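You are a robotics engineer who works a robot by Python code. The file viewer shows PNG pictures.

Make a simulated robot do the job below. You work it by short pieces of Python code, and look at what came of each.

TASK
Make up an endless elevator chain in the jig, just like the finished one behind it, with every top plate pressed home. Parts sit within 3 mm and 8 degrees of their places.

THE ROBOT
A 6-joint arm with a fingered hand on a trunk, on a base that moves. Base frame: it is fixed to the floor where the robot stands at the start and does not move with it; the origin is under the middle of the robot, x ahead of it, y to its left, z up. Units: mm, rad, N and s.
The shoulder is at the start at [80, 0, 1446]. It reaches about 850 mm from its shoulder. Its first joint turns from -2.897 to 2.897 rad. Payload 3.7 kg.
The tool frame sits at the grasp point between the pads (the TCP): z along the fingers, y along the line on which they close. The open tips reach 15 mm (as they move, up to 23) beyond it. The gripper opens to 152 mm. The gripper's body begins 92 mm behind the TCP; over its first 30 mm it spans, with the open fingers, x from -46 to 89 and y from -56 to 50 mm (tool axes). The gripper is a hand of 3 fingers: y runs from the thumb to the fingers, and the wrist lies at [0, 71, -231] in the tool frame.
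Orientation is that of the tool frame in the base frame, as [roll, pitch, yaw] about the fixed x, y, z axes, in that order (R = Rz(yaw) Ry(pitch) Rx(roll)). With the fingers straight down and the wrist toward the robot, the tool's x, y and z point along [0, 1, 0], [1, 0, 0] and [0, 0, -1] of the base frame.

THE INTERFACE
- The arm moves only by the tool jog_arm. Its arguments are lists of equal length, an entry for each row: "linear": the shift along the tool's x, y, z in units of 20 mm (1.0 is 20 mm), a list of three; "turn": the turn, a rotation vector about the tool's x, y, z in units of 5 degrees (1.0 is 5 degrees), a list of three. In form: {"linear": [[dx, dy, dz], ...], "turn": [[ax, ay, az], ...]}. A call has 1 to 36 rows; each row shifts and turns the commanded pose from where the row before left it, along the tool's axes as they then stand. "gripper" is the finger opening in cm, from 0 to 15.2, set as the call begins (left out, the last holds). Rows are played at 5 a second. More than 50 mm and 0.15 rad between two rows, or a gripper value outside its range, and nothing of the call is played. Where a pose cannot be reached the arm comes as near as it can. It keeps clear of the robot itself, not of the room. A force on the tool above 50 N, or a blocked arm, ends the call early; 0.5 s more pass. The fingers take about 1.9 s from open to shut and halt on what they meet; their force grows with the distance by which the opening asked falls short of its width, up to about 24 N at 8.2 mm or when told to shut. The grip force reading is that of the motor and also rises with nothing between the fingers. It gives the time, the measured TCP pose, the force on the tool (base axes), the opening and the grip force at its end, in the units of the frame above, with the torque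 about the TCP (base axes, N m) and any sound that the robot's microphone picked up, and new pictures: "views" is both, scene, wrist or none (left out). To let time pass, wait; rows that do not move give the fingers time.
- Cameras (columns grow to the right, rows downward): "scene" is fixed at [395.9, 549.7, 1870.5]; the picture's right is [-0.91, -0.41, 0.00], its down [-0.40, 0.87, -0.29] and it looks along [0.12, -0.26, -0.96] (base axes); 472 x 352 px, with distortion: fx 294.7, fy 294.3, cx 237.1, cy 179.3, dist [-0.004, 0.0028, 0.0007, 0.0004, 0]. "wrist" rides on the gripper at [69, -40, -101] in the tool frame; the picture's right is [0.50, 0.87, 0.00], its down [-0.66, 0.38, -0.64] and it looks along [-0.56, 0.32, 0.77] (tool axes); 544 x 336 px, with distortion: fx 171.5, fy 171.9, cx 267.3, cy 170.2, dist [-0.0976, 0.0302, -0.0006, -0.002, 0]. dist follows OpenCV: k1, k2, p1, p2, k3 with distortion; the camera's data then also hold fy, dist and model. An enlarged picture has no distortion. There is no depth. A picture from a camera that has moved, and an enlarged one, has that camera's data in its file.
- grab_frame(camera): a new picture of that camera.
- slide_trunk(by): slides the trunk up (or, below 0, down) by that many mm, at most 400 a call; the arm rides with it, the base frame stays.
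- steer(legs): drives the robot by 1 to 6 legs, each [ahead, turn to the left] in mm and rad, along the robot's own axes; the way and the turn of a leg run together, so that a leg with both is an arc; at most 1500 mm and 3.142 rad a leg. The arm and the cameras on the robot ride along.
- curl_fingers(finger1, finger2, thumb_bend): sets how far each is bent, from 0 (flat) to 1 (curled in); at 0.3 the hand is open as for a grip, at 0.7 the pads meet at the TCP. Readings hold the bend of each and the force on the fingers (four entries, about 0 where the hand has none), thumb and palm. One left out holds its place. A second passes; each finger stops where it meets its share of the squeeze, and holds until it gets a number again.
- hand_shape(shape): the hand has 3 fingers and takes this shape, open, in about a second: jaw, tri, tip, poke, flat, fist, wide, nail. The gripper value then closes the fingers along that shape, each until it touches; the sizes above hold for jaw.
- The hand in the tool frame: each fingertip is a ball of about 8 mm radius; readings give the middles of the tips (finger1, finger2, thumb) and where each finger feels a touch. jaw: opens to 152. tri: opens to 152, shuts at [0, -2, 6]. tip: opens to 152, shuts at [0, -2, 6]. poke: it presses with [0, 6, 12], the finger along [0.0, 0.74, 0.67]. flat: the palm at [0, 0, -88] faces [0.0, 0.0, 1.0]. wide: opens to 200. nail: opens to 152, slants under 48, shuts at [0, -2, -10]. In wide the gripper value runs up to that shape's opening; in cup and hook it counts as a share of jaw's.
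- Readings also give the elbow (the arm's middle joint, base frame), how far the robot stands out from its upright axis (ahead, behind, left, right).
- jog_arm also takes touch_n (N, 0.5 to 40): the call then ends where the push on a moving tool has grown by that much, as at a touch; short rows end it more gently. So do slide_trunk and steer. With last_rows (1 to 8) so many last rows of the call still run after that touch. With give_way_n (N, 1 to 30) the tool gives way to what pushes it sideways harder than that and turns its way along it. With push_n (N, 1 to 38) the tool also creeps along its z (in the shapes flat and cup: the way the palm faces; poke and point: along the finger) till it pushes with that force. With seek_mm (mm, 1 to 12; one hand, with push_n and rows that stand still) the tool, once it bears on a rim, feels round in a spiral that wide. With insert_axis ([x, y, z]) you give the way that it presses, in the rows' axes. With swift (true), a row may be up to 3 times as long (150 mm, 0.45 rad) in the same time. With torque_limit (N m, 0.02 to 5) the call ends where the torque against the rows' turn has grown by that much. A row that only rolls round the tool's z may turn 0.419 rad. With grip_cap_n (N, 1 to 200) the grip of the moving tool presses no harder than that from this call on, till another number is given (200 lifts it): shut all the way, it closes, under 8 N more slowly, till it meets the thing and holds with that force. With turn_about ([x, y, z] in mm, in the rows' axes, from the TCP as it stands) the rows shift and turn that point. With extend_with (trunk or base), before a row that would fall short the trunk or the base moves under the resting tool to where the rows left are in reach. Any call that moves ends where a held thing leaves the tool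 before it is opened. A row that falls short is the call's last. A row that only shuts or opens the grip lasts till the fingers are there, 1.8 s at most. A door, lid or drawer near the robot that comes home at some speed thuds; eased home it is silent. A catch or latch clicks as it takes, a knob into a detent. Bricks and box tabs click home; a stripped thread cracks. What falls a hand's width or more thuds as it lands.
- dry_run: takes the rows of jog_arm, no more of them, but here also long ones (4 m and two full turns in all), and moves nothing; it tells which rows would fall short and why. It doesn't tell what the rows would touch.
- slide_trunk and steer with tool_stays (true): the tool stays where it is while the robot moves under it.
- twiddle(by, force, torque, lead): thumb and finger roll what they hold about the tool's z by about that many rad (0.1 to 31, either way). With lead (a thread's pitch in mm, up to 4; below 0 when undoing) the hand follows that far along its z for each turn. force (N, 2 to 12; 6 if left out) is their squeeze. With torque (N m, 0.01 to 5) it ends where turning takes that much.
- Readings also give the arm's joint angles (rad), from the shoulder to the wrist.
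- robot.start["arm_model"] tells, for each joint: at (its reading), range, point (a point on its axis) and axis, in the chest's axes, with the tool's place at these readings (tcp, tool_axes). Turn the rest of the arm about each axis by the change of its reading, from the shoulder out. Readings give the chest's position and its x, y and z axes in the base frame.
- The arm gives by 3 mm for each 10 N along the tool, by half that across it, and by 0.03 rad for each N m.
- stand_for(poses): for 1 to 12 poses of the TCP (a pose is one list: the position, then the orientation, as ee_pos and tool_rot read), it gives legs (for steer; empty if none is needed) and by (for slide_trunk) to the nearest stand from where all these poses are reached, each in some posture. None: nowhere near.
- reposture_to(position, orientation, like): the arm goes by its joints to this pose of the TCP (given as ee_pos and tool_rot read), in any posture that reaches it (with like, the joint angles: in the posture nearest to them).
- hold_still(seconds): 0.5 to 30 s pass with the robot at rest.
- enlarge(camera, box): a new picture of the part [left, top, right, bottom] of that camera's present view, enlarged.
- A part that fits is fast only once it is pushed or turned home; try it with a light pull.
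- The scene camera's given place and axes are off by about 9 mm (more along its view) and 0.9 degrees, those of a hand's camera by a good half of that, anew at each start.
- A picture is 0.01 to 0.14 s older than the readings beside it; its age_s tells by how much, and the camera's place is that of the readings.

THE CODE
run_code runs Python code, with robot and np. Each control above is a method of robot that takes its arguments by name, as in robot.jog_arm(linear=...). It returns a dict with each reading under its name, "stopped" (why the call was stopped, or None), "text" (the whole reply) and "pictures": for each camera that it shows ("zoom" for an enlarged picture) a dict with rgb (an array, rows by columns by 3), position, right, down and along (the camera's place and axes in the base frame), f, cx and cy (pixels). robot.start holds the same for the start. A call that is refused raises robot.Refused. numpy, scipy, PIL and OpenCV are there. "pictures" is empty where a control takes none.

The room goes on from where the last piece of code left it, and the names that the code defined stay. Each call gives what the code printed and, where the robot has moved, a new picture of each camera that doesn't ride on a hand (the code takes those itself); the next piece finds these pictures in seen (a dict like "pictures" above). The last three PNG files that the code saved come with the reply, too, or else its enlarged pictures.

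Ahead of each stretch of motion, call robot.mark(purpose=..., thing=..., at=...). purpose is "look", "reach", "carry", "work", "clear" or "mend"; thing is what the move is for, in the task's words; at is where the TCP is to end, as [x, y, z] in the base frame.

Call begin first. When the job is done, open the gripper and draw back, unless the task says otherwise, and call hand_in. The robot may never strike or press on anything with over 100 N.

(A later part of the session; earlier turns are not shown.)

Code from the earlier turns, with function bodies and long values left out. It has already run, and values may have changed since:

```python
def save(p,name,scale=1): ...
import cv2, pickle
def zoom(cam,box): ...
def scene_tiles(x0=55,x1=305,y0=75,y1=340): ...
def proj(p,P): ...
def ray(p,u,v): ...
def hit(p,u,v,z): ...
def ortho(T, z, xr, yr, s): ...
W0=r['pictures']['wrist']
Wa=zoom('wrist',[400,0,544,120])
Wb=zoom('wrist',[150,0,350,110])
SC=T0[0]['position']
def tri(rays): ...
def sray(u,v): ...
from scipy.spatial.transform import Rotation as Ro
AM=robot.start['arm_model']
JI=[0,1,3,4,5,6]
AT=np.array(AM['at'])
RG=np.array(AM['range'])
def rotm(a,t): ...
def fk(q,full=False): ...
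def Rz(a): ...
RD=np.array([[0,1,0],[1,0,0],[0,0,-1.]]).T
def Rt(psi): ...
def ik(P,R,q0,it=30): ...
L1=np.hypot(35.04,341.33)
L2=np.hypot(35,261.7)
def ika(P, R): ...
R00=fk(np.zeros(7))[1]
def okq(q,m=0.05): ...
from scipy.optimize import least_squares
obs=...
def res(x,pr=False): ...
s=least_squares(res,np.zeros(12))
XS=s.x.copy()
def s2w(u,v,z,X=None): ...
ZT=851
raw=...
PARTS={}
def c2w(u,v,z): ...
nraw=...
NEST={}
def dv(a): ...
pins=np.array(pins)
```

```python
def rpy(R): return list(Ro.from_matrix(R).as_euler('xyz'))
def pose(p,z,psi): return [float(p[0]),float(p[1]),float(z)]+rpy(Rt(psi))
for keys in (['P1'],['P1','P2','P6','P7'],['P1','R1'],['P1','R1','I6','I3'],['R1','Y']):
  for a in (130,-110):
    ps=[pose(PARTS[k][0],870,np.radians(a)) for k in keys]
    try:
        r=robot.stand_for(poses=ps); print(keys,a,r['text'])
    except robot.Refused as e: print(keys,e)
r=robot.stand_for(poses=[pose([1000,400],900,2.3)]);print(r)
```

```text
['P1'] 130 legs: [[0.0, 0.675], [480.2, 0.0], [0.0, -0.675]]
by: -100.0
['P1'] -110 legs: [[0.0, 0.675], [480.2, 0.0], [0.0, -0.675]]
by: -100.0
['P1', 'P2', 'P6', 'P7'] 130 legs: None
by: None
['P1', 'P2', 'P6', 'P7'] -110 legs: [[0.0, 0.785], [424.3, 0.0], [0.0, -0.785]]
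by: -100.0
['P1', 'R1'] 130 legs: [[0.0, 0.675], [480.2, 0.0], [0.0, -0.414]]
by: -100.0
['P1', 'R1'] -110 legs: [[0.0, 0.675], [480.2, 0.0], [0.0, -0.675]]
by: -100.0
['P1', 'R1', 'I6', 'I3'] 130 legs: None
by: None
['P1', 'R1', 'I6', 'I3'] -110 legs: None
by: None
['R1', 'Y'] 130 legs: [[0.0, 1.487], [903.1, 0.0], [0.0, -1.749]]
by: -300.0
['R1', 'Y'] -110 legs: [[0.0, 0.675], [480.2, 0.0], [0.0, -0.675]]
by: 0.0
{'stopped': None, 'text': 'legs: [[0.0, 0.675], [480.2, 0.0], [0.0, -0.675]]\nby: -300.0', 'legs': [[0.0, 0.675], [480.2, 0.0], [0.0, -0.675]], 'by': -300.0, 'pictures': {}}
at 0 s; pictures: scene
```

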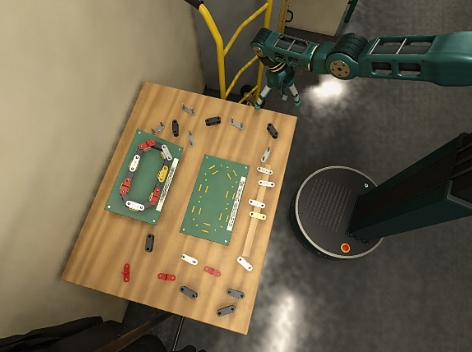

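```python
from scipy.optimize import linear_sum_assignment
def wrap(a,p=2*np.pi): return (a+p/2)%p-p/2
def margin_v(stand,P,psi):
    # vectorised joint margin (rad); stand=(x,y,heading,shoulder z); P (...,3); psi (...)
    x,y,h,zs=stand
    P=np.asarray(P,float);psi=np.asarray(psi,float)
    wx=P[...,0]+70.7*np.cos(psi)-(x+79.9*np.cos(h));wy=P[...,1]+70.7*np.sin(psi)-(y+79.9*np.sin(h));wz=P[...,2]+230.6-zs
    az=np.arctan2(wy,wx);rho=np.hypot(wx,wy);D=np.hypot(rho,wz)
    a1=np.arctan2(35.04,341.33);a2=np.arctan2(-35,261.7)
    c=(D*D-L1*L1-L2*L2)/(2*L1*L2);g=np.arccos(np.clip(c,-1,1));q3=g+a1-a2
    q1=np.arctan2(rho,-wz)-np.arctan2(L2*np.sin(g),L1+L2*np.cos(g))-a1
    t=q1+q3;pr=wrap(psi-az)
    f=np.stack([-0.6428*np.cos(pr),-0.6428*np.sin(pr),-0.766+0*pr],-1)
    fa=np.stack([np.sin(t),0*t,-np.cos(t)],-1);fx=np.stack([np.cos(t),0*t,np.sin(t)],-1)
    q6=np.arccos(np.clip((f*fa).sum(-1),-1,1));q5=np.arctan2(f[...,1],-(f*fx).sum(-1))
    tx=np.stack([-np.sin(pr),np.cos(pr),0*pr],-1);n=np.cross(fa,f);n/=np.linalg.norm(n,axis=-1,keepdims=True)
    q7=np.arccos(np.clip((n*tx).sum(-1),-1,1))
    m=np.minimum.reduce([2.007-q6,q6-0.25,2.862-np.abs(q5),3.0-q7,2.566-q3,q1+1.15,1.75-np.abs(wrap(az-h)),(L1+L2-D)/100])
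    return m,pr
print(margin_v((0,0,0,1446.5),[531,-83.4,923.3],0.), margin_v((0,0,0,1446.5),[500,0,900.],2.3),ika(np.array([500,0,900-1446.5]),Rt(2.3)))
def mm(stand,xy,psi,z0,z1,band):
    xy=np.asarray(xy);out=None
    for z in (z0,z1):
        m,pr=margin_v(stand,np.concatenate([xy,np.full(xy.shape[:-1]+(1,),z)],-1),psi)
        m=np.where(pr*band>0,m,-1); out=m if out is None else np.minimum(out,m)
    return out
def dvv(a): return np.stack([np.cos(a),np.sin(a)],-1)
pins=pins.reshape(14,2)
SLOT={}
for i in range(7):
    a=pins[2*i+1];b=pins[(2*i+2)%14];SLOT['L%d'%(i+1)]=((a+b)/2,np.arctan2(*(b-a)[::-1]))
def table(stand,keys,targets,D,phis,off,z0,z1,band,standp=None):
    # returns margin[part,target], best option
    out=np.zeros((len(keys),len(targets)));opt={}
    ph=np.radians(np.array(phis,float))
    def side(c,a,st):
        A=a+np.array([0,np.pi])[:,None]+0*ph[None]; psi=A-np.pi/2+ph[None]
        m=mm(st,c-off*dvv(A),psi,z0,z1,band); return m.max(0),m.argmax(0)
    S1=[side(*PARTS[k],standp or stand) for k in keys];S2=[side(*D[t],stand) for t in targets]
    for i in range(len(keys)):
        for j in range(len(targets)):
            m=np.minimum(S1[i][0],S2[j][0]);b=m.argmax();out[i,j]=m[b];opt[keys[i],targets[j]]=(phis[b],S1[i][1][b],S2[j][1][b])
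    return out,opt
def bott(M):
    r,c=linear_sum_assignment(np.exp(-15*M));return M[r,c].min(),c,M[r,c]
PK=['P%d'%i for i in range(1,8)];IK=['I%d'%i for i in range(1,8)];NK=list(NEST);LK=list(SLOT)
H=np.radians(9.3);JC=np.array([578,345.]);U=dv(H);V=dv(H+np.pi/2)
best=[]
for band in (1,-1):
  for s_ in (140,170,200,230,260,290,320):
    for v in (-150,-100,-50,0,50,100):
      for zs in (1360,1390,1420,1450,1475):
        b=JC-(s_+80)*U+v*V;st=(b[0],b[1],H,zs)
        mP=bott(table(st,PK,NK,NEST,list(range(-65,6,10)),20.5,870,915,band)[0])[0]
        mI=bott(table(st,IK,LK,SLOT,[0,-60],0,870,925,band)[0])[0]
        mI3=bott(table(st,IK,LK,SLOT,[0,-60,60],0,870,925,band)[0])[0]
        best.append((mP,mI,mI3,band,s_,v,zs))
for key in (lambda t:-t[0],lambda t:-t[1],lambda t:-t[2],lambda t:-min(t[:2])):
    for t in sorted(best,key=key)[:6]: print(np.round(t,2).tolist())
    print()
```

```text
(np.float64(0.0035479928475568023), np.float64(0.15849082046752416)) (np.float64(0.6654683659179601), np.float64(2.1595838931439992)) [-0.14041611  0.23265819  0.          1.50160097 -0.58123427 -1.34113617
 -2.13937876]
[0.21, -0.09, 0.06, 1.0, 230.0, -150.0, 1450.0]
[0.17, -0.14, 0.04, 1.0, 200.0, -150.0, 1450.0]
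[0.17, -0.05, 0.05, 1.0, 200.0, -150.0, 1475.0]
[0.17, -0.03, 0.14, 1.0, 200.0, -100.0, 1450.0]
[0.17, 0.04, 0.14, 1.0, 200.0, -100.0, 1475.0]
[0.17, 0.03, 0.13, 1.0, 200.0, -50.0, 1450.0]

[-0.18, 0.17, 0.23, 1.0, 230.0, -50.0, 1475.0]
[-0.35, 0.16, 0.2, 1.0, 230.0, 0.0, 1475.0]
[-0.21, 0.14, 0.18, 1.0, 230.0, 0.0, 1450.0]
[-0.07, 0.12, 0.12, 1.0, 200.0, 0.0, 1450.0]
[-0.14, 0.12, 0.12, 1.0, 200.0, 0.0, 1475.0]
[-0.17, 0.11, 0.14, 1.0, 230.0, 0.0, 1420.0]

[-0.4, 0.1, 0.24, 1.0, 260.0, -50.0, 1475.0]
[-0.18, 0.17, 0.23, 1.0, 230.0, -50.0, 1475.0]
[0.11, 0.03, 0.22, 1.0, 230.0, -100.0, 1450.0]
[-0.13, 0.05, 0.21, 1.0, 260.0, -100.0, 1450.0]
[-0.35, 0.16, 0.2, 1.0, 230.0, 0.0, 1475.0]
[-0.5, 0.0, 0.19, 1.0, 290.0, -50.0, 1450.0]

[0.17, 0.04, 0.14, 1.0, 200.0, -100.0, 1475.0]
[0.04, 0.11, 0.13, 1.0, 200.0, -50.0, 1475.0]
[0.17, 0.03, 0.13, 1.0, 200.0, -50.0, 1450.0]
[0.11, 0.03, 0.22, 1.0, 230.0, -100.0, 1450.0]
[0.14, 0.01, 0.17, 1.0, 230.0, -50.0, 1420.0]
[0.01, 0.03, 0.03, 1.0, 170.0, -50.0, 1475.0]
at 0 s; pictures: none, as the robot has not moved
```

```python
def Rof(r): return Ro.from_euler('xyz',r['tool_rot']).as_matrix()
class S: pass
S.P=np.array(robot.start['ee_pos']);S.R=Rof(robot.start);S.last=robot.start;S.log=[]
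def rows_for(poses,P=None,R=None):
    P=S.P.copy() if P is None else P;R=S.R.copy() if R is None else R;L=[];T=[]
    for p,r in poses:
        L.append((R.T@(p-P)/20).tolist());T.append((Ro.from_matrix(R.T@r).as_rotvec()/np.radians(5)).tolist());P,R=p,r
    return L,T
def chest(r=None):
    r=r or S.last
    return np.array(r['chest position']),np.array(r['chest axes']).T
def ease(n):
    t=np.arange(1,n+1)/n; return 0.5*t+0.5*(1-np.cos(np.pi*t))/2
C,CR=chest()
Pg=np.array([335,30,965.]);Rg=Rt(np.radians(145))
qg=ika(CR.T@(Pg-C),CR.T@Rg);print(qg.round(2))
path=[]
for t in ease(26):
    p,r=fk(AT+(qg-AT)*t);path.append((C+CR@p,CR@r))
tips=np.array([[73,42,6],[-73,42,6],[0,-84,6.]])
for p,r in path[::2]: print(p.round(),np.degrees(np.arccos(-r[2,2])).round(),(p+tips@r.T)[:,2].min().round())
L,T=rows_for(path);print(np.linalg.norm(L,axis=1).max()*20,np.linalg.norm(T,axis=1).max()*np.radians(5))
print(robot.dry_run(linear=L,turn=T))
```

```text
[-0.35 -0.22  0.    2.27 -0.55 -1.6  -2.33]
[533. -78. 919.] 2.0 911.0
[539. -61. 910.] 5.0 897.0
[542. -40. 901.] 9.0 883.0
[540. -16. 893.] 13.0 869.0
[531.   8. 889.] 17.0 859.0
[513.  31. 887.] 19.0 854.0
[489.  49. 889.] 20.0 855.0
[460.  60. 895.] 19.0 862.0
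[430.  64. 904.] 17.0 875.0
[401.  61. 916.] 13.0 892.0
[376.  54. 930.] 9.0 912.0
[356.  44. 945.] 5.0 933.0
[341.  34. 959.] 2.0 951.0
16.022195108872314 0.13156051123780024
{'stopped': None, 'text': 'every row is in reach\nfingertips at the last pose, as now bent (base frame): [[258.0, -6.0, 959.0], [342.0, 114.0, 959.0], [403.0, -18.0, 959.0]]', 'every row is in reach': '', 'fingertips at the last pose, as now bent (base frame)': [[258.0, -6.0, 959.0], [342.0, 114.0, 959.0], [403.0, -18.0, 959.0]], 'pictures': {}}
at 0 s; pictures: scene
```

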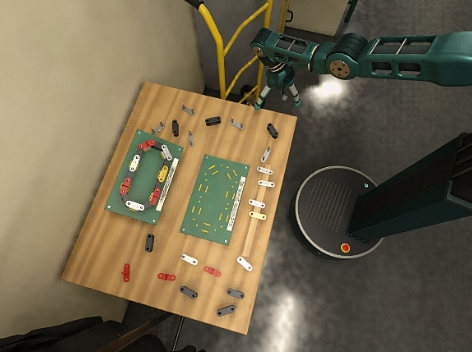

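```python
Pg=np.array([335,30,975.]);Rg=Rt(np.radians(145))
qg=ika(CR.T@(Pg-C),CR.T@Rg)
path=[];qs=[]
for t in ease(26):
    p,r=fk(AT+(qg-AT)*t);p=C+CR@p;r=CR@r
    p[2]=S.P[2]+(Pg[2]-S.P[2])*t+14*np.sin(np.pi*t); p[:2]=0.5*p[:2]+0.5*(S.P[:2]+(Pg[:2]-S.P[:2])*t**1.3)
    path.append((p,r));qs.append(ika(CR.T@(p-C),CR.T@r))
for (p,r),q in list(zip(path,qs))[::2]: print(p.round(),np.degrees(np.arccos(-r[2,2])).round(),(p+tips@r.T)[:,2].min().round(),q.round(2))
L,T=rows_for(path);print(robot.dry_run(linear=L,turn=T)['text'])
```

```text
[532. -80. 925.] 2.0 917.0 [ 0.15  0.81  0.    0.59 -0.13 -2.06 -0.23]
[532. -70. 930.] 5.0 918.0 [ 0.14  0.72  0.    0.81 -0.17 -2.13 -0.38]
[529. -57. 937.] 9.0 918.0 [ 0.12  0.63  0.    1.01 -0.22 -2.16 -0.56]
[523. -42. 943.] 14.0 919.0 [ 0.1   0.55  0.    1.19 -0.27 -2.16 -0.78]
[511. -25. 951.] 17.0 921.0 [ 0.08  0.46  0.    1.37 -0.31 -2.14 -1.  ]
[493.  -8. 957.] 19.0 924.0 [ 0.05  0.38  0.    1.53 -0.35 -2.1  -1.24]
[471.   6. 963.] 20.0 929.0 [ 0.01  0.3   0.    1.69 -0.38 -2.05 -1.47]
[446.  18. 968.] 19.0 935.0 [-0.03  0.21  0.    1.83 -0.4  -1.99 -1.68]
[420.  26. 971.] 17.0 941.0 [-0.08  0.13  0.    1.96 -0.43 -1.92 -1.88]
[396.  30. 973.] 13.0 949.0 [-0.14  0.04  0.    2.07 -0.45 -1.85 -2.04]
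[373.  32. 974.] 9.0 956.0 [-0.2  -0.04  0.    2.16 -0.48 -1.77 -2.17]
[355.  32. 974.] 5.0 962.0 [-0.26 -0.12  0.    2.23 -0.51 -1.71 -2.27]
[341.  31. 975.] 2.0 967.0 [-0.32 -0.18  0.    2.28 -0.54 -1.65 -2.33]
would fall short: row 1, 2, 3, 4, 5, 6, 7, 8, 9, 10, 11, 12, 13, 15 (row 1: joint 5 at its end (1 is at the shoulder); short by 3.0 mm and 0.035 rad; another posture of the arm reaches the last pose; with extend_with the robot looks for a place from which the rows are in reach)
fingertips at the last pose, as now bent (base frame): [[258.0, -6.0, 968.0], [342.0, 114.0, 968.0], [403.0, -18.0, 968.0]]
at 0 s; pictures: scene
```

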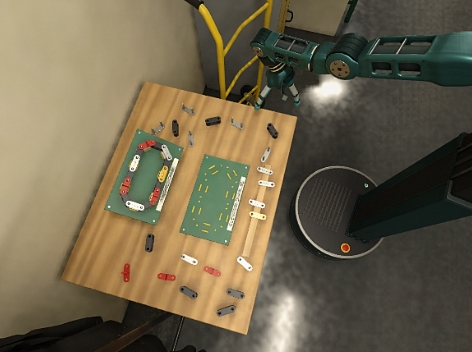

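```python
path2=[]
for t,(p,r) in zip(ease(26),path):
    q=AT+(qg-AT)*t; q[5]=max(q[5],-2.0)
    def f(x):
        qq=q.copy();qq[[0,1,3]]=x;return C+CR@fk(qq)[0]-p
    q[[0,1,3]]=least_squares(f,q[[0,1,3]]).x
    pp,rr=fk(q);path2.append((C+CR@pp,CR@rr))
print([ (round(np.degrees(np.arccos(min(1,-r[2,2])))),round((p+tips@r.T)[:,2].min())) for p,r in path2])
L,T=rows_for(path2);print(np.linalg.norm(L,axis=1).max()*20,np.linalg.norm(T,axis=1).max()*np.radians(5))
d=robot.dry_run(linear=L,turn=T)['text'];print(d)
def upd(r):
    S.last=r;S.log.append({k:v for k,v in r.items() if k!='pictures'});return r
def brief(r):
    R=Rof(r);print('t',r['clock'],'pos',r['ee_pos'],'psi',round(np.degrees(np.arctan2(R[1,1],R[0,1])),2),'tilt',np.degrees(R[:2,2]).round(2),'F',r['contact_force'],'w',r['grip_width'],'g',r['grasp_force'],'stop',r['stopped'],'cmd',S.P.round(1))
def play(poses,**kw):
    L,T=rows_for(poses)
    r=robot.jog_arm(linear=L,turn=T,**kw);upd(r)
    if r['stopped']: S.P=np.array(r['ee_pos']);S.R=Rof(r)
    else: S.P,S.R=poses[-1][0].copy(),poses[-1][1].copy()
    return r
if d.startswith('every'):
    robot.mark(purpose='reach',thing='pin link',at=Pg.tolist())
    r=play(path2,gripper=3.6,views='wrist');print(r['text']);W1=r['pictures']['wrist'];save(W1,'a.png',2.4)
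```

```text
[(1, 918), (3, 918), (5, 918), (7, 918), (9, 919), (11, 919), (14, 919), (33, 898), (34, 902), (34, 906), (33, 911), (32, 916), (31, 922), (30, 927), (28, 933), (26, 938), (23, 943), (21, 948), (18, 952), (15, 956), (12, 959), (9, 960), (7, 963), (4, 965), (2, 967), (0, 969)]
13.972187595737422 0.7200452080908153
would fall short: row 8, 9, 10, 11, 12, 13, 14, 15, 16, 17, 18, 19, 20, 21, 22, 23, 24, 25, 26 (row 8: joint 3 at its end (1 is at the shoulder); short by 11.0 mm and 0.698 rad; another posture of the arm reaches the last pose; with extend_with the robot looks for a place from which the rows are in reach)
fingertips at the last pose, as now bent (base frame): [[258.0, -6.0, 968.0], [342.0, 114.0, 968.0], [403.0, -18.0, 968.0]]
at 0 s; pictures: scene
```

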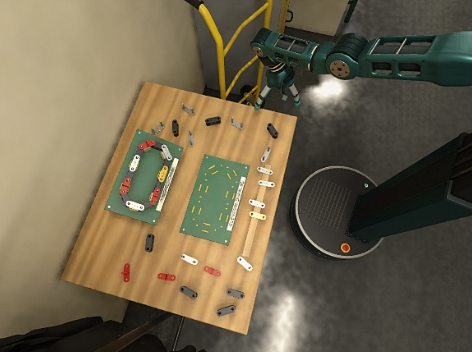

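```python
def solve_soft(p,r,q0,C,CR,m=0.02):
    lo=RG[JI,0]+m;hi=RG[JI,1]-m;lo[2]=0.3
    def f(x):
        qq=np.zeros(7);qq[JI]=x;pp,rr=fk(qq)
        return np.r_[(C+CR@pp-p)/10,Ro.from_matrix(CR@rr@r.T).as_rotvec()*3,(x-q0[JI])*0.2]
    x=least_squares(f,np.clip(q0[JI],lo+1e-3,hi-1e-3),bounds=(lo,hi)).x
    q=np.zeros(7);q[JI]=x;return q
path2=[];q=AT.copy()
for t,(p,r) in zip(ease(26),path):
    q=solve_soft(p,r,q,C,CR);pp,rr=fk(q);path2.append((C+CR@pp,CR@rr))
path2[-1]=(Pg,Rg)
print([ (round(np.degrees(np.arccos(min(1,-r[2,2])))),round((p+tips@r.T)[:,2].min())) for p,r in path2])
L,T=rows_for(path2);print(np.linalg.norm(L,axis=1).max()*20,np.linalg.norm(T,axis=1).max()*np.radians(5))
d=robot.dry_run(linear=L,turn=T)['text'];print(d)
if d.startswith('every') and min((p+tips@r.T)[:,2].min() for p,r in path2)>910:
    robot.mark(purpose='reach',thing='pin link',at=Pg.tolist())
    r=play(path2,gripper=3.6,views='wrist');print(r['text']);W1=r['pictures']['wrist'];save(W1,'a.png',2.4)
```

```text
[(1, 917), (3, 918), (5, 918), (7, 918), (9, 918), (12, 918), (15, 918), (19, 918), (22, 919), (26, 920), (31, 921), (36, 925), (22, 926), (21, 931), (19, 935), (18, 938), (17, 941), (15, 945), (13, 949), (11, 952), (9, 956), (7, 959), (5, 962), (3, 965), (2, 967), (0, 969)]
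16.03918642608209 0.6355000781894227
would fall short: row 13, 14, 15, 16, 17, 18, 19, 20, 21, 22, 23, 24, 25, 26 (row 13: joint 5 at its end (1 is at the shoulder); short by 17.0 mm and 0.611 rad; another posture of the arm reaches the last pose; with extend_with the robot looks for a place from which the rows are in reach)
fingertips at the last pose, as now bent (base frame): [[258.0, -6.0, 968.0], [342.0, 114.0, 968.0], [403.0, -18.0, 968.0]]
at 0 s; pictures: scene
```

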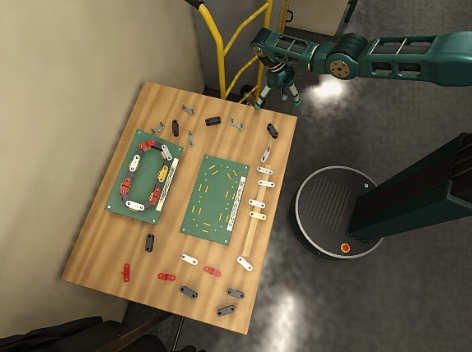

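```python
def mk(tau):
    out=[]
    for t in ease(26):
        s=np.clip((t-0.3)/0.7,0,1);s=s*s*(3-2*s)
        p=S.P+np.array([(Pg[0]-S.P[0])*s,(Pg[1]-S.P[1])*s,(Pg[2]-S.P[2])*t**1.3])
        r=rotm(np.array([0,-1.,0]),np.radians(tau)*np.sin(np.pi*t**0.8))@Rt(np.radians(145)*t)
        out.append((p,r))
    out[-1]=(Pg,Rg);return out
for tau in (0,8,15,22):
    pa=mk(tau);qs=[ika(CR.T@(p-C),CR.T@r) for p,r in pa]
    print(tau,[None if q is None else round(q[5],2) for q in qs],round(min((p+tips@r.T)[:,2].min() for p,r in pa)))
    L,T=rows_for(pa);print(np.linalg.norm(T,axis=1).max()*np.radians(5),robot.dry_run(linear=L,turn=T)['text'][:100])
```

```text
0 [np.float64(-2.01), np.float64(-2.02), np.float64(-2.03), np.float64(-2.04), np.float64(-2.04), np.float64(-2.04), np.float64(-2.04), np.float64(-2.03), np.float64(-2.01), np.float64(-1.99), np.float64(-1.98), np.float64(-1.97), np.float64(-1.95), np.float64(-1.94), np.float64(-1.92), np.float64(-1.9), np.float64(-1.88), np.float64(-1.85), np.float64(-1.83), np.float64(-1.8), np.float64(-1.77), np.float64(-1.74), np.float64(-1.71), np.float64(-1.69), np.float64(-1.66), np.float64(-1.63)] 918
0.12492920523199504 would fall short: row 5 (row 5: joint 5 at its end (1 is at the shoulder); short by 3.0 mm and 0.087
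8 [np.float64(-2.05), np.float64(-2.08), np.float64(-2.09), np.float64(-2.09), np.float64(-2.09), np.float64(-2.08), np.float64(-2.06), np.float64(-2.03), np.float64(-2.0), np.float64(-1.97), np.float64(-1.94), np.float64(-1.92), np.float64(-1.9), np.float64(-1.88), np.float64(-1.85), np.float64(-1.83), np.float64(-1.81), np.float64(-1.79), np.float64(-1.77), np.float64(-1.75), np.float64(-1.73), np.float64(-1.71), np.float64(-1.69), np.float64(-1.67), np.float64(-1.65), np.float64(-1.63)] 914
0.12506817048651495 would fall short: row 5, 7, 11, 12, 13, 14, 15, 16, 17 (row 5: joint 5 at its end (1 is at the shoul
15 [np.float64(-2.07), np.float64(-2.1), np.float64(-2.11), np.float64(-2.1), np.float64(-2.09), np.float64(-2.07), np.float64(-2.04), np.float64(-2.01), np.float64(-1.96), np.float64(-1.92), np.float64(-1.89), np.float64(-1.86), np.float64(-1.83), np.float64(-1.8), np.float64(-1.78), np.float64(-1.76), np.float64(-1.75), np.float64(-1.73), np.float64(-1.72), np.float64(-1.71), np.float64(-1.7), np.float64(-1.68), np.float64(-1.67), np.float64(-1.66), np.float64(-1.64), np.float64(-1.63)] 909
0.12541707407009822 would fall short: row 1, 2, 6, 7, 13, 14, 15, 16 (row 1: joint 5 at its end (1 is at the shoulder); 
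22 [np.float64(-2.09), np.float64(-2.11), np.float64(-2.11), np.float64(-2.1), np.float64(-2.08), np.float64(-2.04), np.float64(-2.0), np.float64(-1.95), np.float64(-1.9), np.float64(-1.85), np.float64(-1.81), np.float64(-1.77), np.float64(-1.74), np.float64(-1.72), np.float64(-1.7), np.float64(-1.69), np.float64(-1.68), np.float64(-1.67), np.float64(-1.67), np.float64(-1.66), np.float64(-1.66), np.float64(-1.66), np.float64(-1.65), np.float64(-1.64), np.float64(-1.64), np.float64(-1.63)] 903
0.12597632612916385 would fall short: row 1, 2, 3, 4, 5, 6, 7, 8, 10, 11, 12, 13, 14, 15, 16, 17 (row 1: joint 5 at its
at 0 s; pictures: scene
```

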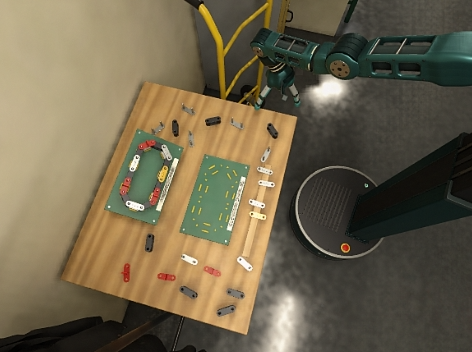

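```python
def mk2(tau):
    out=[]
    for t in ease(24):
        s=np.clip((t-0.3)/0.7,0,1);s=s*s*(3-2*s)
        u=np.clip((t-0.2)/0.8,0,1);u=u*u*(3-2*u)
        p=S.P+np.array([(Pg[0]-S.P[0])*s,(Pg[1]-S.P[1])*s,(Pg[2]-S.P[2])*u])
        r=rotm(np.array([0,-1.,0]),np.radians(tau)*np.sin(np.pi*t**0.8))@Rt(np.radians(145)*t)
        out.append((p,r))
    out[-1]=(Pg,Rg);return out
pa=mk2(-2);print([round(float(ika(CR.T@(p-C),CR.T@r)[5]),2) for p,r in pa])
L,T=rows_for(pa);d=robot.dry_run(linear=L,turn=T)['text'];print(d)
if d.startswith('every'):
    robot.mark(purpose='reach',thing='pin link',at=Pg.tolist())
    r=play(pa,gripper=3.6,views='wrist');print(r['text']);W1=r['pictures']['wrist'];save(W1,'a.png',2.4)
```

```text
[-1.99, -1.99, -1.98, -1.98, -1.99, -1.98, -1.98, -1.96, -1.96, -1.96, -1.96, -1.95, -1.94, -1.93, -1.91, -1.89, -1.87, -1.84, -1.81, -1.78, -1.74, -1.7, -1.67, -1.63]
every row is in reach
fingertips at the last pose, as now bent (base frame): [[258.0, -6.0, 968.0], [342.0, 114.0, 968.0], [403.0, -18.0, 968.0]]
clock: 5.3
ee_pos: [335.4, 29.4, 974.6]
tool_rot: [-3.135, -0.001, -2.184]
contact_force: [0.1, 0.7, 0.8]
moment: [0.0, 0.0, -0.03]
grip_width: 36.6
grasp_force: 0.0
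shape: jaw
bend: [0.61, 0.61, 0.61]
finger forces: [0.0, 0.0, 0.0, 0.1, 0.1, 0.0]
fingertips: [[23.0, 12.2, 5.6], [-23.2, 13.3, 6.7], [0.5, -26.3, 5.1]]
joint angles: [-0.347, -0.208, 0.0, 2.3, -0.559, -1.63, -2.351]
elbow: [45.6, -13.2, 1106.8]
joints allow a turn about the tool's z of: [0.524, -0.524]
trunk travel left (down, up): [-807.0, 33.0]
robot x, y, heading: [0.3, 1.5, 0.003]
stands out: [397.0, 268.0, 304.0, 304.0]
chest position: [-0.1, -0.9, 1446.5]
chest axes: [[1.0, 0.0, 0.0001], [0.0, 1.0, 0.0001], [-0.0001, -0.0001, 1.0]]
at 5 s; pictures: scene, a.png
```

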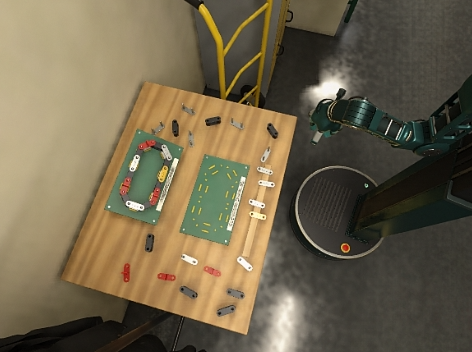

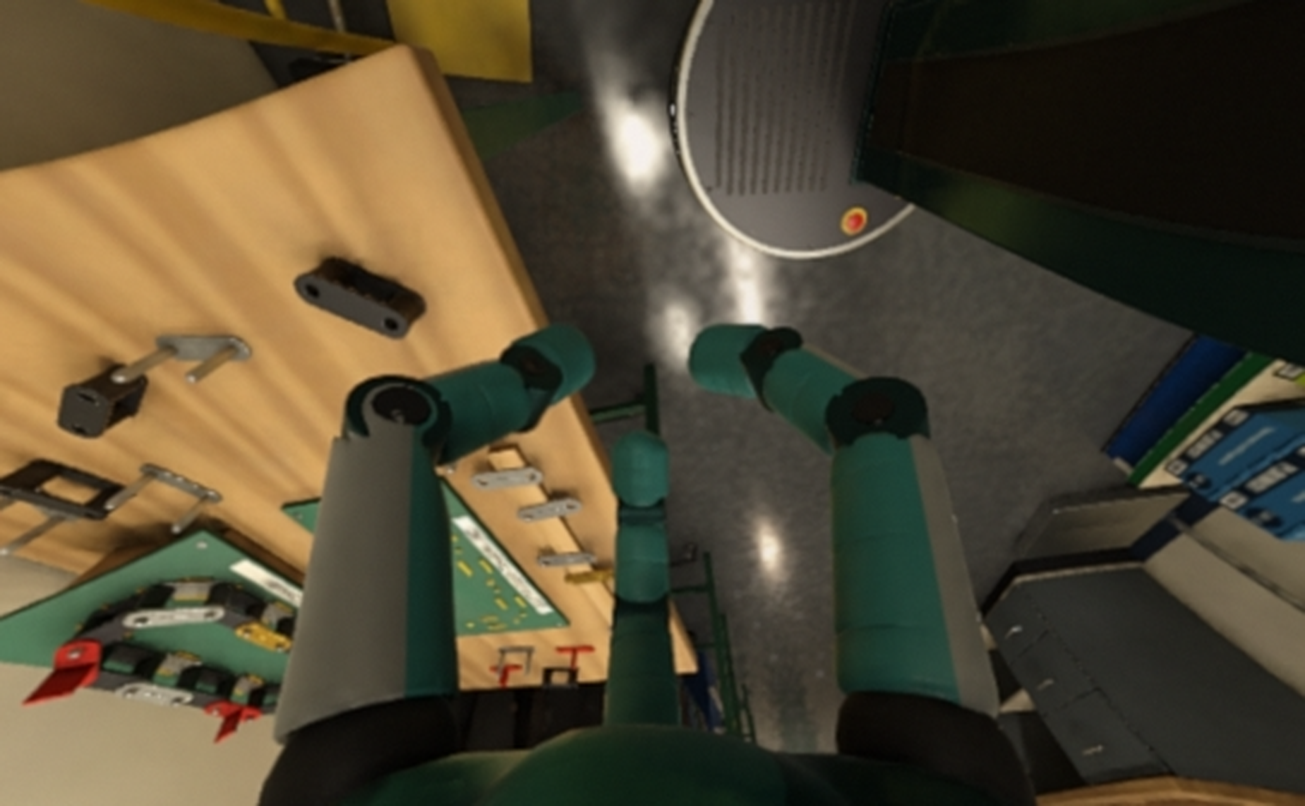

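```python
W1a=zoom('wrist',[170,10,290,85]);save(W1a,'a.png',2)
W1b=zoom('wrist',[180,180,280,250]);save(W1b,'b.png',2)
W1c=zoom('wrist',[0,215,140,315]);save(W1c,'c.png',2)
W1d=zoom('wrist',[110,95,200,151]);W1e=zoom('wrist',[15,125,115,190]);W1f=zoom('wrist',[180,240,280,300])
```

```text
at 5 s; pictures: a.png, b.png, c.png
```

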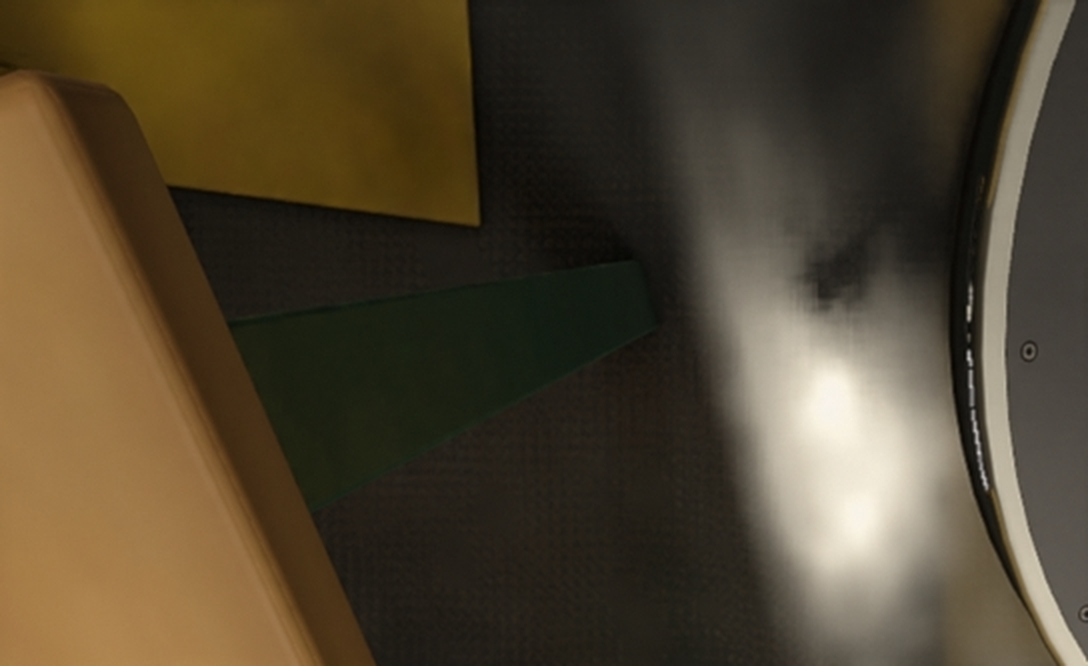

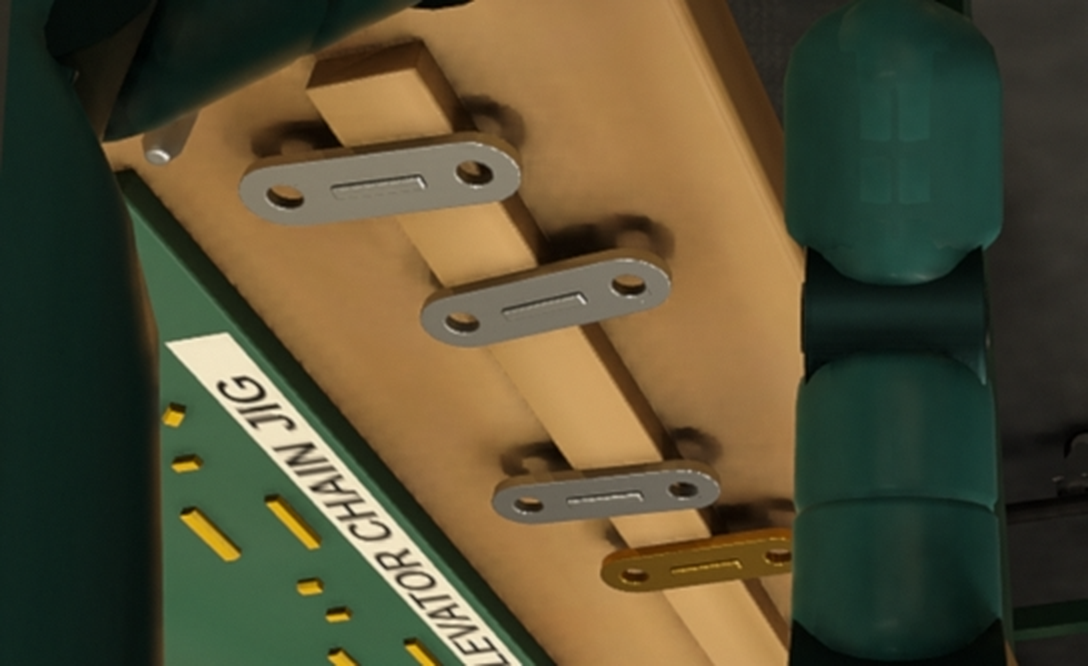

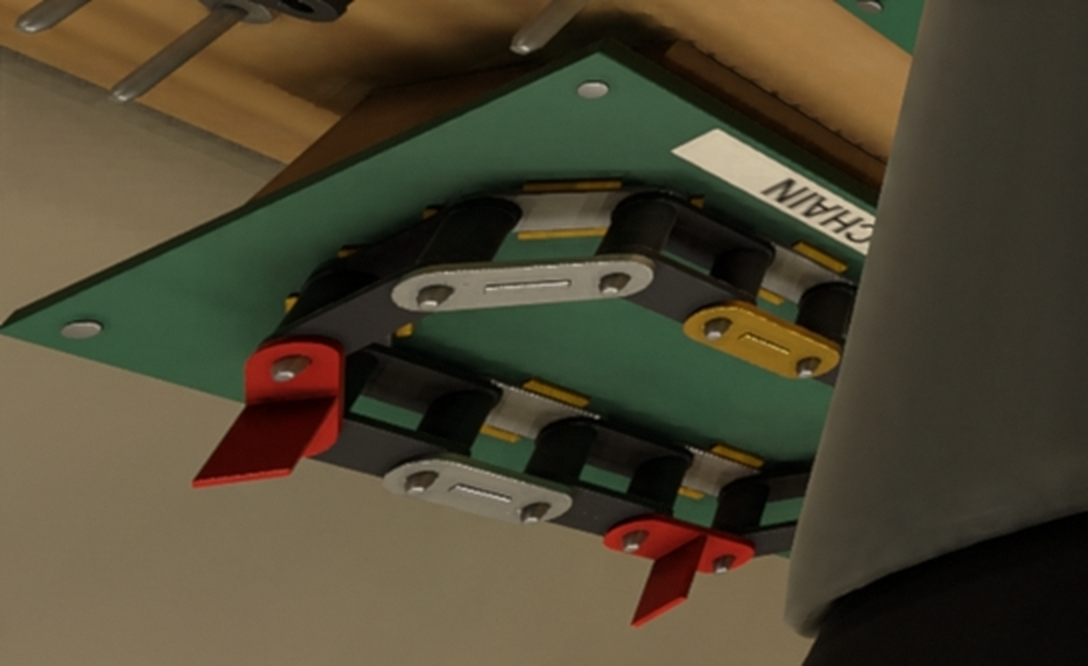

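```python
print('leg',hit(W1a,638/2,262/2,0).round(),hit(W1a,657/2,326/2,0).round())
def sr(u,v):
    d=Ro.from_rotvec(XS[:3]).as_matrix()@(np.array([1050-v/1.4,850-u/1.4,750])-SC);return (SC+XS[3:6],d)
def wr(p,u,v,s=2): return (p['position'],ray(p,u/s,v/s))
for n,a,p,b in [('fin far corner',(897,56),W1c,(2,326)),('fin near corner',(901,358),W1c,(600,52)),('flight top',(852,144),W1c,(197,486)),('pin',(860,180),W1c,(283,372)),('pin2',(814,314),W1c,(611,286)),('S3 far hole',(962,806),W1b,(284,196)),('S3 near',(968,870),W1b,(473,172)),('S2 far',(891,845),W1b,(461,321)),('S2 n',(907,908),W1b,(628,284)),('S1',(770,840),W1b,(528,504)),('S1n',(776,904),W1b,(684,489)),('label',(884,758),W1b,(226,333)),('label2',(882,735),W1b,(167,343)),('rail',(1008,860),W1b,(415,66)),('corner',(1356,883),W1a,(30,72))]:
    P,e=tri([sr(*a),wr(p,*b)]);print(n,P.round(1),np.round(e,1))
save(W1d,'a.png',2);save(W1e,'b.png',2);save(W1f,'c.png',2)
```

```text
leg [468. -45.   0.] [462. -13.   0.]
fin far corner [913.9 253.9 950.8] [0.1 0.1]
fin near corner [761.  229.3 878.1] [0.2 0.2]
flight top [845.  290.3 984.4] [0.5 0.5]
pin [836.8 278.4 957.7] [0.1 0.1]
pin2 [770.3 297.4 926.5] [0.1 0.1]
S3 far hole [475.9 188.3 868.1] [0.4 0.4]
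S3 near [434.9 184.4 867.9] [0.1 0.1]
S2 far [451.  234.  867.7] [0.2 0.2]
S2 n [410.8 223.8 867.7] [0.1 0.1]
S1 [454.5 311.9 867.8] [0.1 0.1]
S1n [413.5 308.2 867.7] [0.1 0.1]
label [507.3 237.4 865.2] [0.2 0.2]
label2 [521.8 239.  865.9] [0.4 0.4]
rail [440.8 157.3 863.9] [0.8 0.8]
corner [425.8 -73.3 855.9] [0.8 0.8]
at 5 s; pictures: a.png, b.png, c.png
```

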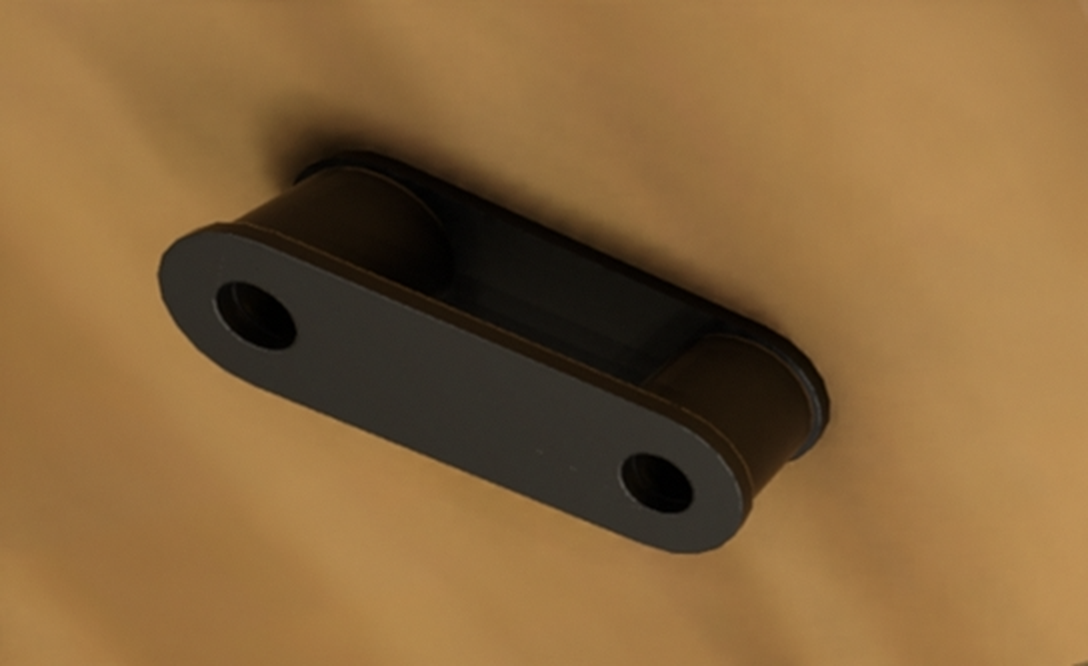

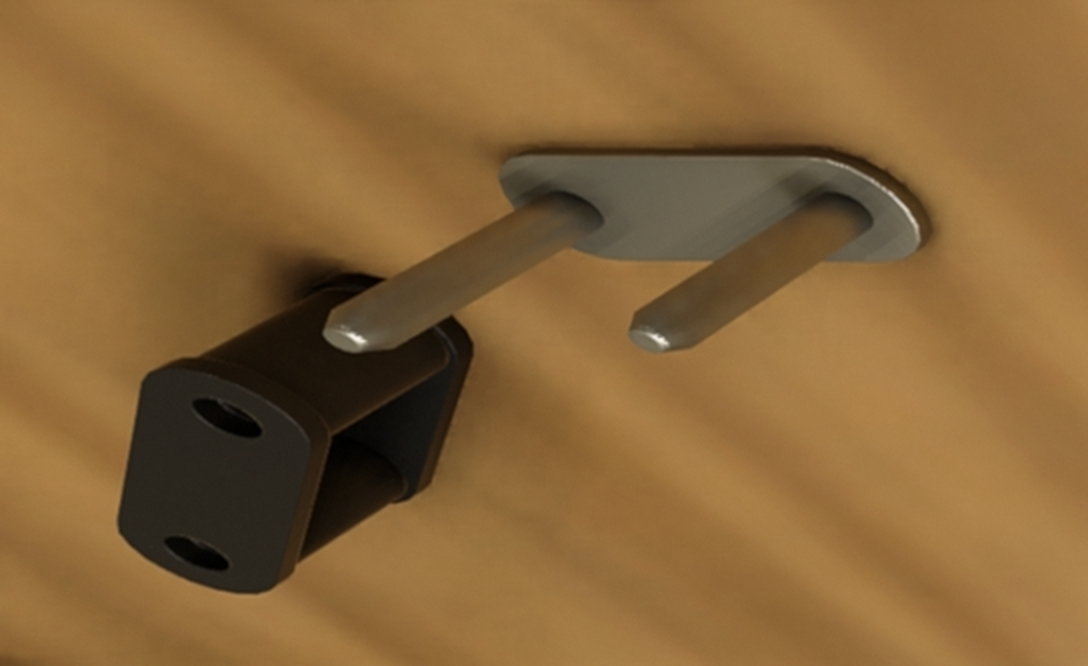

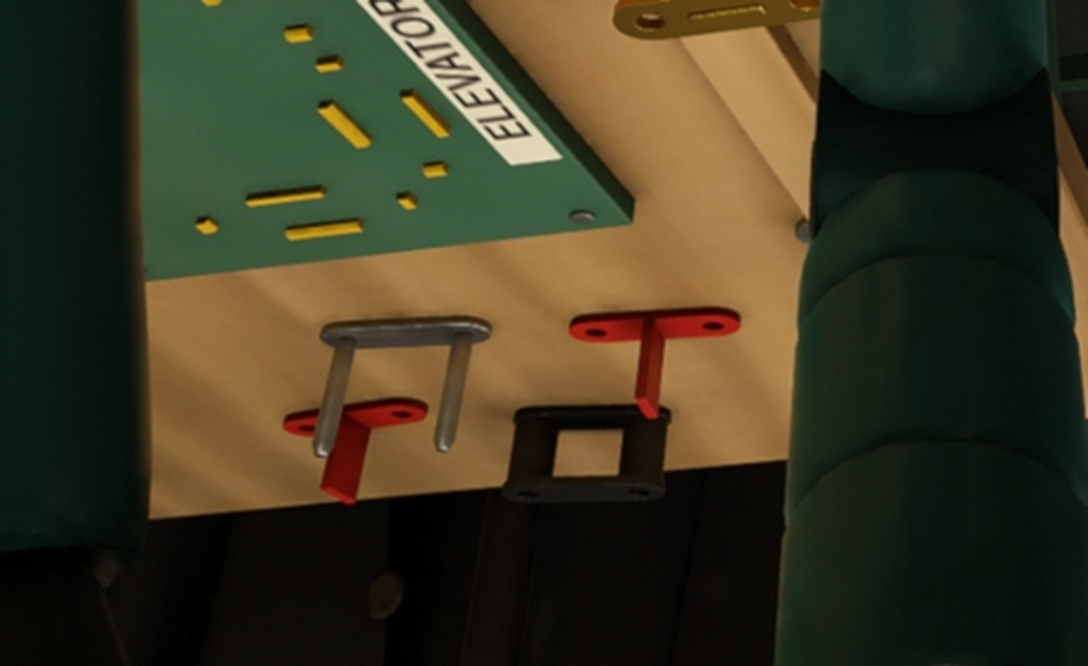

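```python
def undist_ray(p,u,v):
    K=np.array([[p['f'],0,p['cx']],[0,p.get('fy',p['f']),p['cy']],[0,0,1]])
    x=cv2.undistortPointsIter(np.array([[[u,v]]],float),K,np.array(p.get('dist',np.zeros(5)),float),None,None,(cv2.TERM_CRITERIA_COUNT,50,0))[0,0]
    return p['along']+p['right']*x[0]+p['down']*x[1]
Rc=Rof(S.last);Pc=np.array(S.last['ee_pos'])
print('cam in tool',Rc.T@(W1['position']-Pc),[(Rc.T@W1[k]).round(4) for k in('right','down','along')])
R0=Rof(robot.start);print('cam in tool',R0.T@(W0['position']-np.array(robot.start['ee_pos'])),[(R0.T@W0[k]).round(4) for k in('right','down','along')])
def thumbpt(p,u,v,xo,Rc,Pc):
    o=Rc.T@(p['position']-Pc);d=Rc.T@undist_ray(p,u/2.4,v/2.4);return (o+d*(xo-o[0])/d[0]).round(1)
for n,u,v,xo in [('knuckle',400,403,10),('dip',530,367,9),('tip',568,355,0),('tipend',594,360,0),('prox back',280,735,9),('knuckle back',345,405,9)]: print(n,thumbpt(W1,u,v,xo,Rc,Pc))
Wh=zoom('wrist',[130,110,400,270]);save(Wh,'a.png',2.4)
p=zoom('scene',[290,75,390,155]);save(p,'b.png',2)
```

```text
cam in tool [  69.63928606  -39.81865014 -101.07009913] [array([ 0.5018,  0.8649, -0.0019]), array([-0.6622,  0.3828, -0.6443]), array([-0.5565,  0.3246,  0.7647])]
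cam in tool [  67.70810479  -39.84618005 -101.17640279] [array([ 0.4986,  0.8668, -0.0011]), array([-0.6633,  0.3807, -0.6443]), array([-0.558 ,  0.322 ,  0.7648])]
knuckle [ 10.  -54.  -46.8]
dip [  9.  -35.  -20.7]
tip [  0.  -24.9   4.4]
tipend [  0.  -16.5   8. ]
prox back [  9.  -46.1 -93. ]
knuckle back [  9.  -61.3 -50.6]
at 5 s; pictures: a.png, b.png
```

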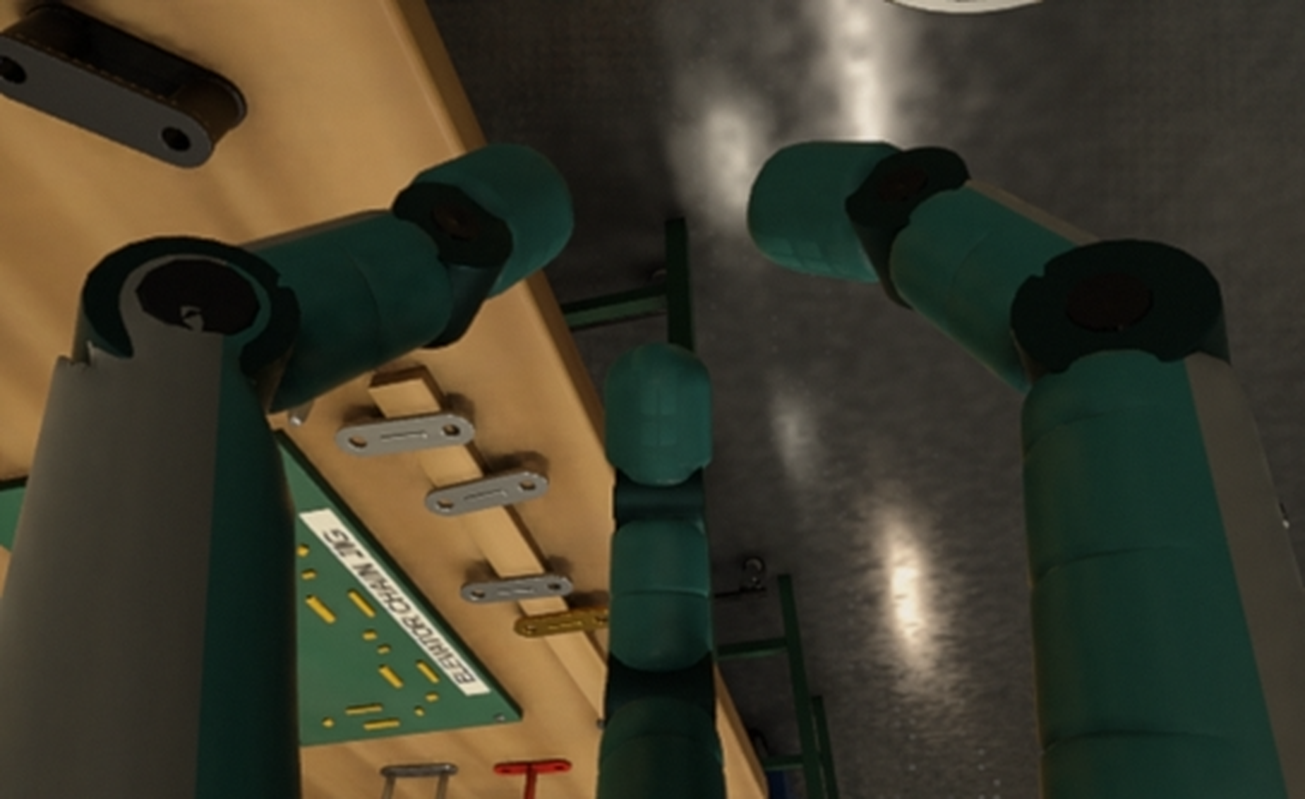

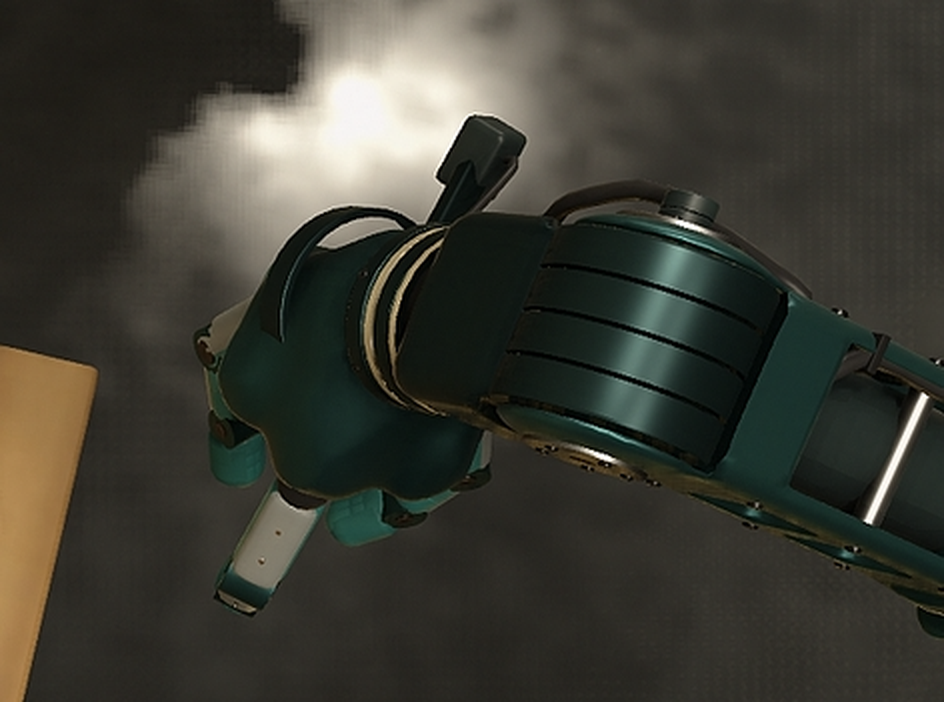

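```python
ZT=855;ZJ=865
def side_tab(c,a,st,phis,off,z0,z1,ZS,band=1):
    ph=np.radians(np.array(phis,float))
    A=a+np.array([0,np.pi])[:,None]+0*ph[None]; psi=A-np.pi/2+ph[None]
    return np.array([mm((st[0],st[1],st[2],zs),c-off*dvv(A),psi,z0,z1,band) for zs in ZS]) # zs,flip,phi
def plan(st,keys,D,targets,phis,off,zp,zq,ZS,ban=None):
    S1={k:side_tab(*PARTS[k],st,phis,off,*zp,ZS) for k in keys};S2={t:side_tab(*D[t],st,phis,off,*zq,ZS) for t in targets}
    if ban: ban(S1,np.array(phis))
    M=np.zeros((len(keys),len(targets)));B={}
    for i,k in enumerate(keys):
        for j,t in enumerate(targets):
            m=np.minimum(S1[k].max((0,1)),S2[t].max((0,1)));b=m.argmax();M[i,j]=m[b]
            i1=np.unravel_index(S1[k][:,:,b].argmax(),(len(ZS),2));i2=np.unravel_index(S2[t][:,:,b].argmax(),(len(ZS),2))
            B[k,t]=(phis[b],int(i1[1]),ZS[i1[0]],int(i2[1]),ZS[i2[0]],round(float(m[b]),2))
    mn,c,_=bott(M);return mn,[(k,targets[j],B[k,targets[j]]) for k,j in zip(keys,c)]
phisP=list(range(-60,1,10))+list(range(60,121,10))+list(range(180,241,10))
def banP(S1,ph):
    S1['P1'][:,1,:]=-1
    for k in S1:
        if k!='P1': S1[k][:,:,ph>10]=-1
res_=[]
for s_ in (170,190,210,230,250,270):
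    for v in (-75,-50,-25,0):
        b=JC-(s_+80)*U+v*V;st=(b[0],b[1],H)
        a=plan(st,PK,NEST,NK,phisP,20.5,(885,935),(895,940),[1370,1400,1430,1475],banP)[0]
        c=plan(st,IK,SLOT,LK,[0,-60],0,(875,935),(885,945),[1370,1400,1430,1475])[0]
        a2=plan(st,PK,NEST,NK,phisP,20.5,(885,935),(895,940),[1475],banP)[1]
        print(s_,v,b.round(),round(np.hypot(*(b-[462,-13]))),round(a,2),round(c,2))
```

```text
170 -75 [343. 231.] 271 0.01 -0.06
170 -50 [339. 255.] 295 -0.13 -0.02
170 -25 [335. 280.] 319 -0.18 0.02
170 0 [331. 305.] 343 -0.16 0.01
190 -75 [324. 227.] 277 0.1 -0.01
190 -50 [320. 252.] 301 0.09 0.03
190 -25 [316. 277.] 325 0.02 0.07
190 0 [312. 301.] 349 -0.09 0.08
210 -75 [304. 224.] 285 0.19 0.03
210 -50 [300. 249.] 308 0.15 0.07
210 -25 [296. 273.] 331 0.04 0.12
210 0 [292. 298.] 355 -0.1 0.16
230 -75 [284. 221.] 294 0.21 0.08
230 -50 [280. 246.] 316 0.07 0.11
230 -25 [276. 270.] 339 -0.04 0.16
230 0 [272. 295.] 362 -0.13 0.15
250 -75 [264. 218.] 304 0.1 0.12
250 -50 [260. 242.] 325 0.02 0.13
250 -25 [256. 267.] 347 -0.1 0.1
250 0 [252. 292.] 370 -0.14 0.08
270 -75 [245. 214.] 315 0.04 0.09
270 -50 [241. 239.] 335 -0.05 0.07
270 -25 [237. 264.] 357 -0.12 0.04
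270 0 [233. 288.] 379 -0.14 0.01
at 5 s; pictures: none, as the robot has not moved
```

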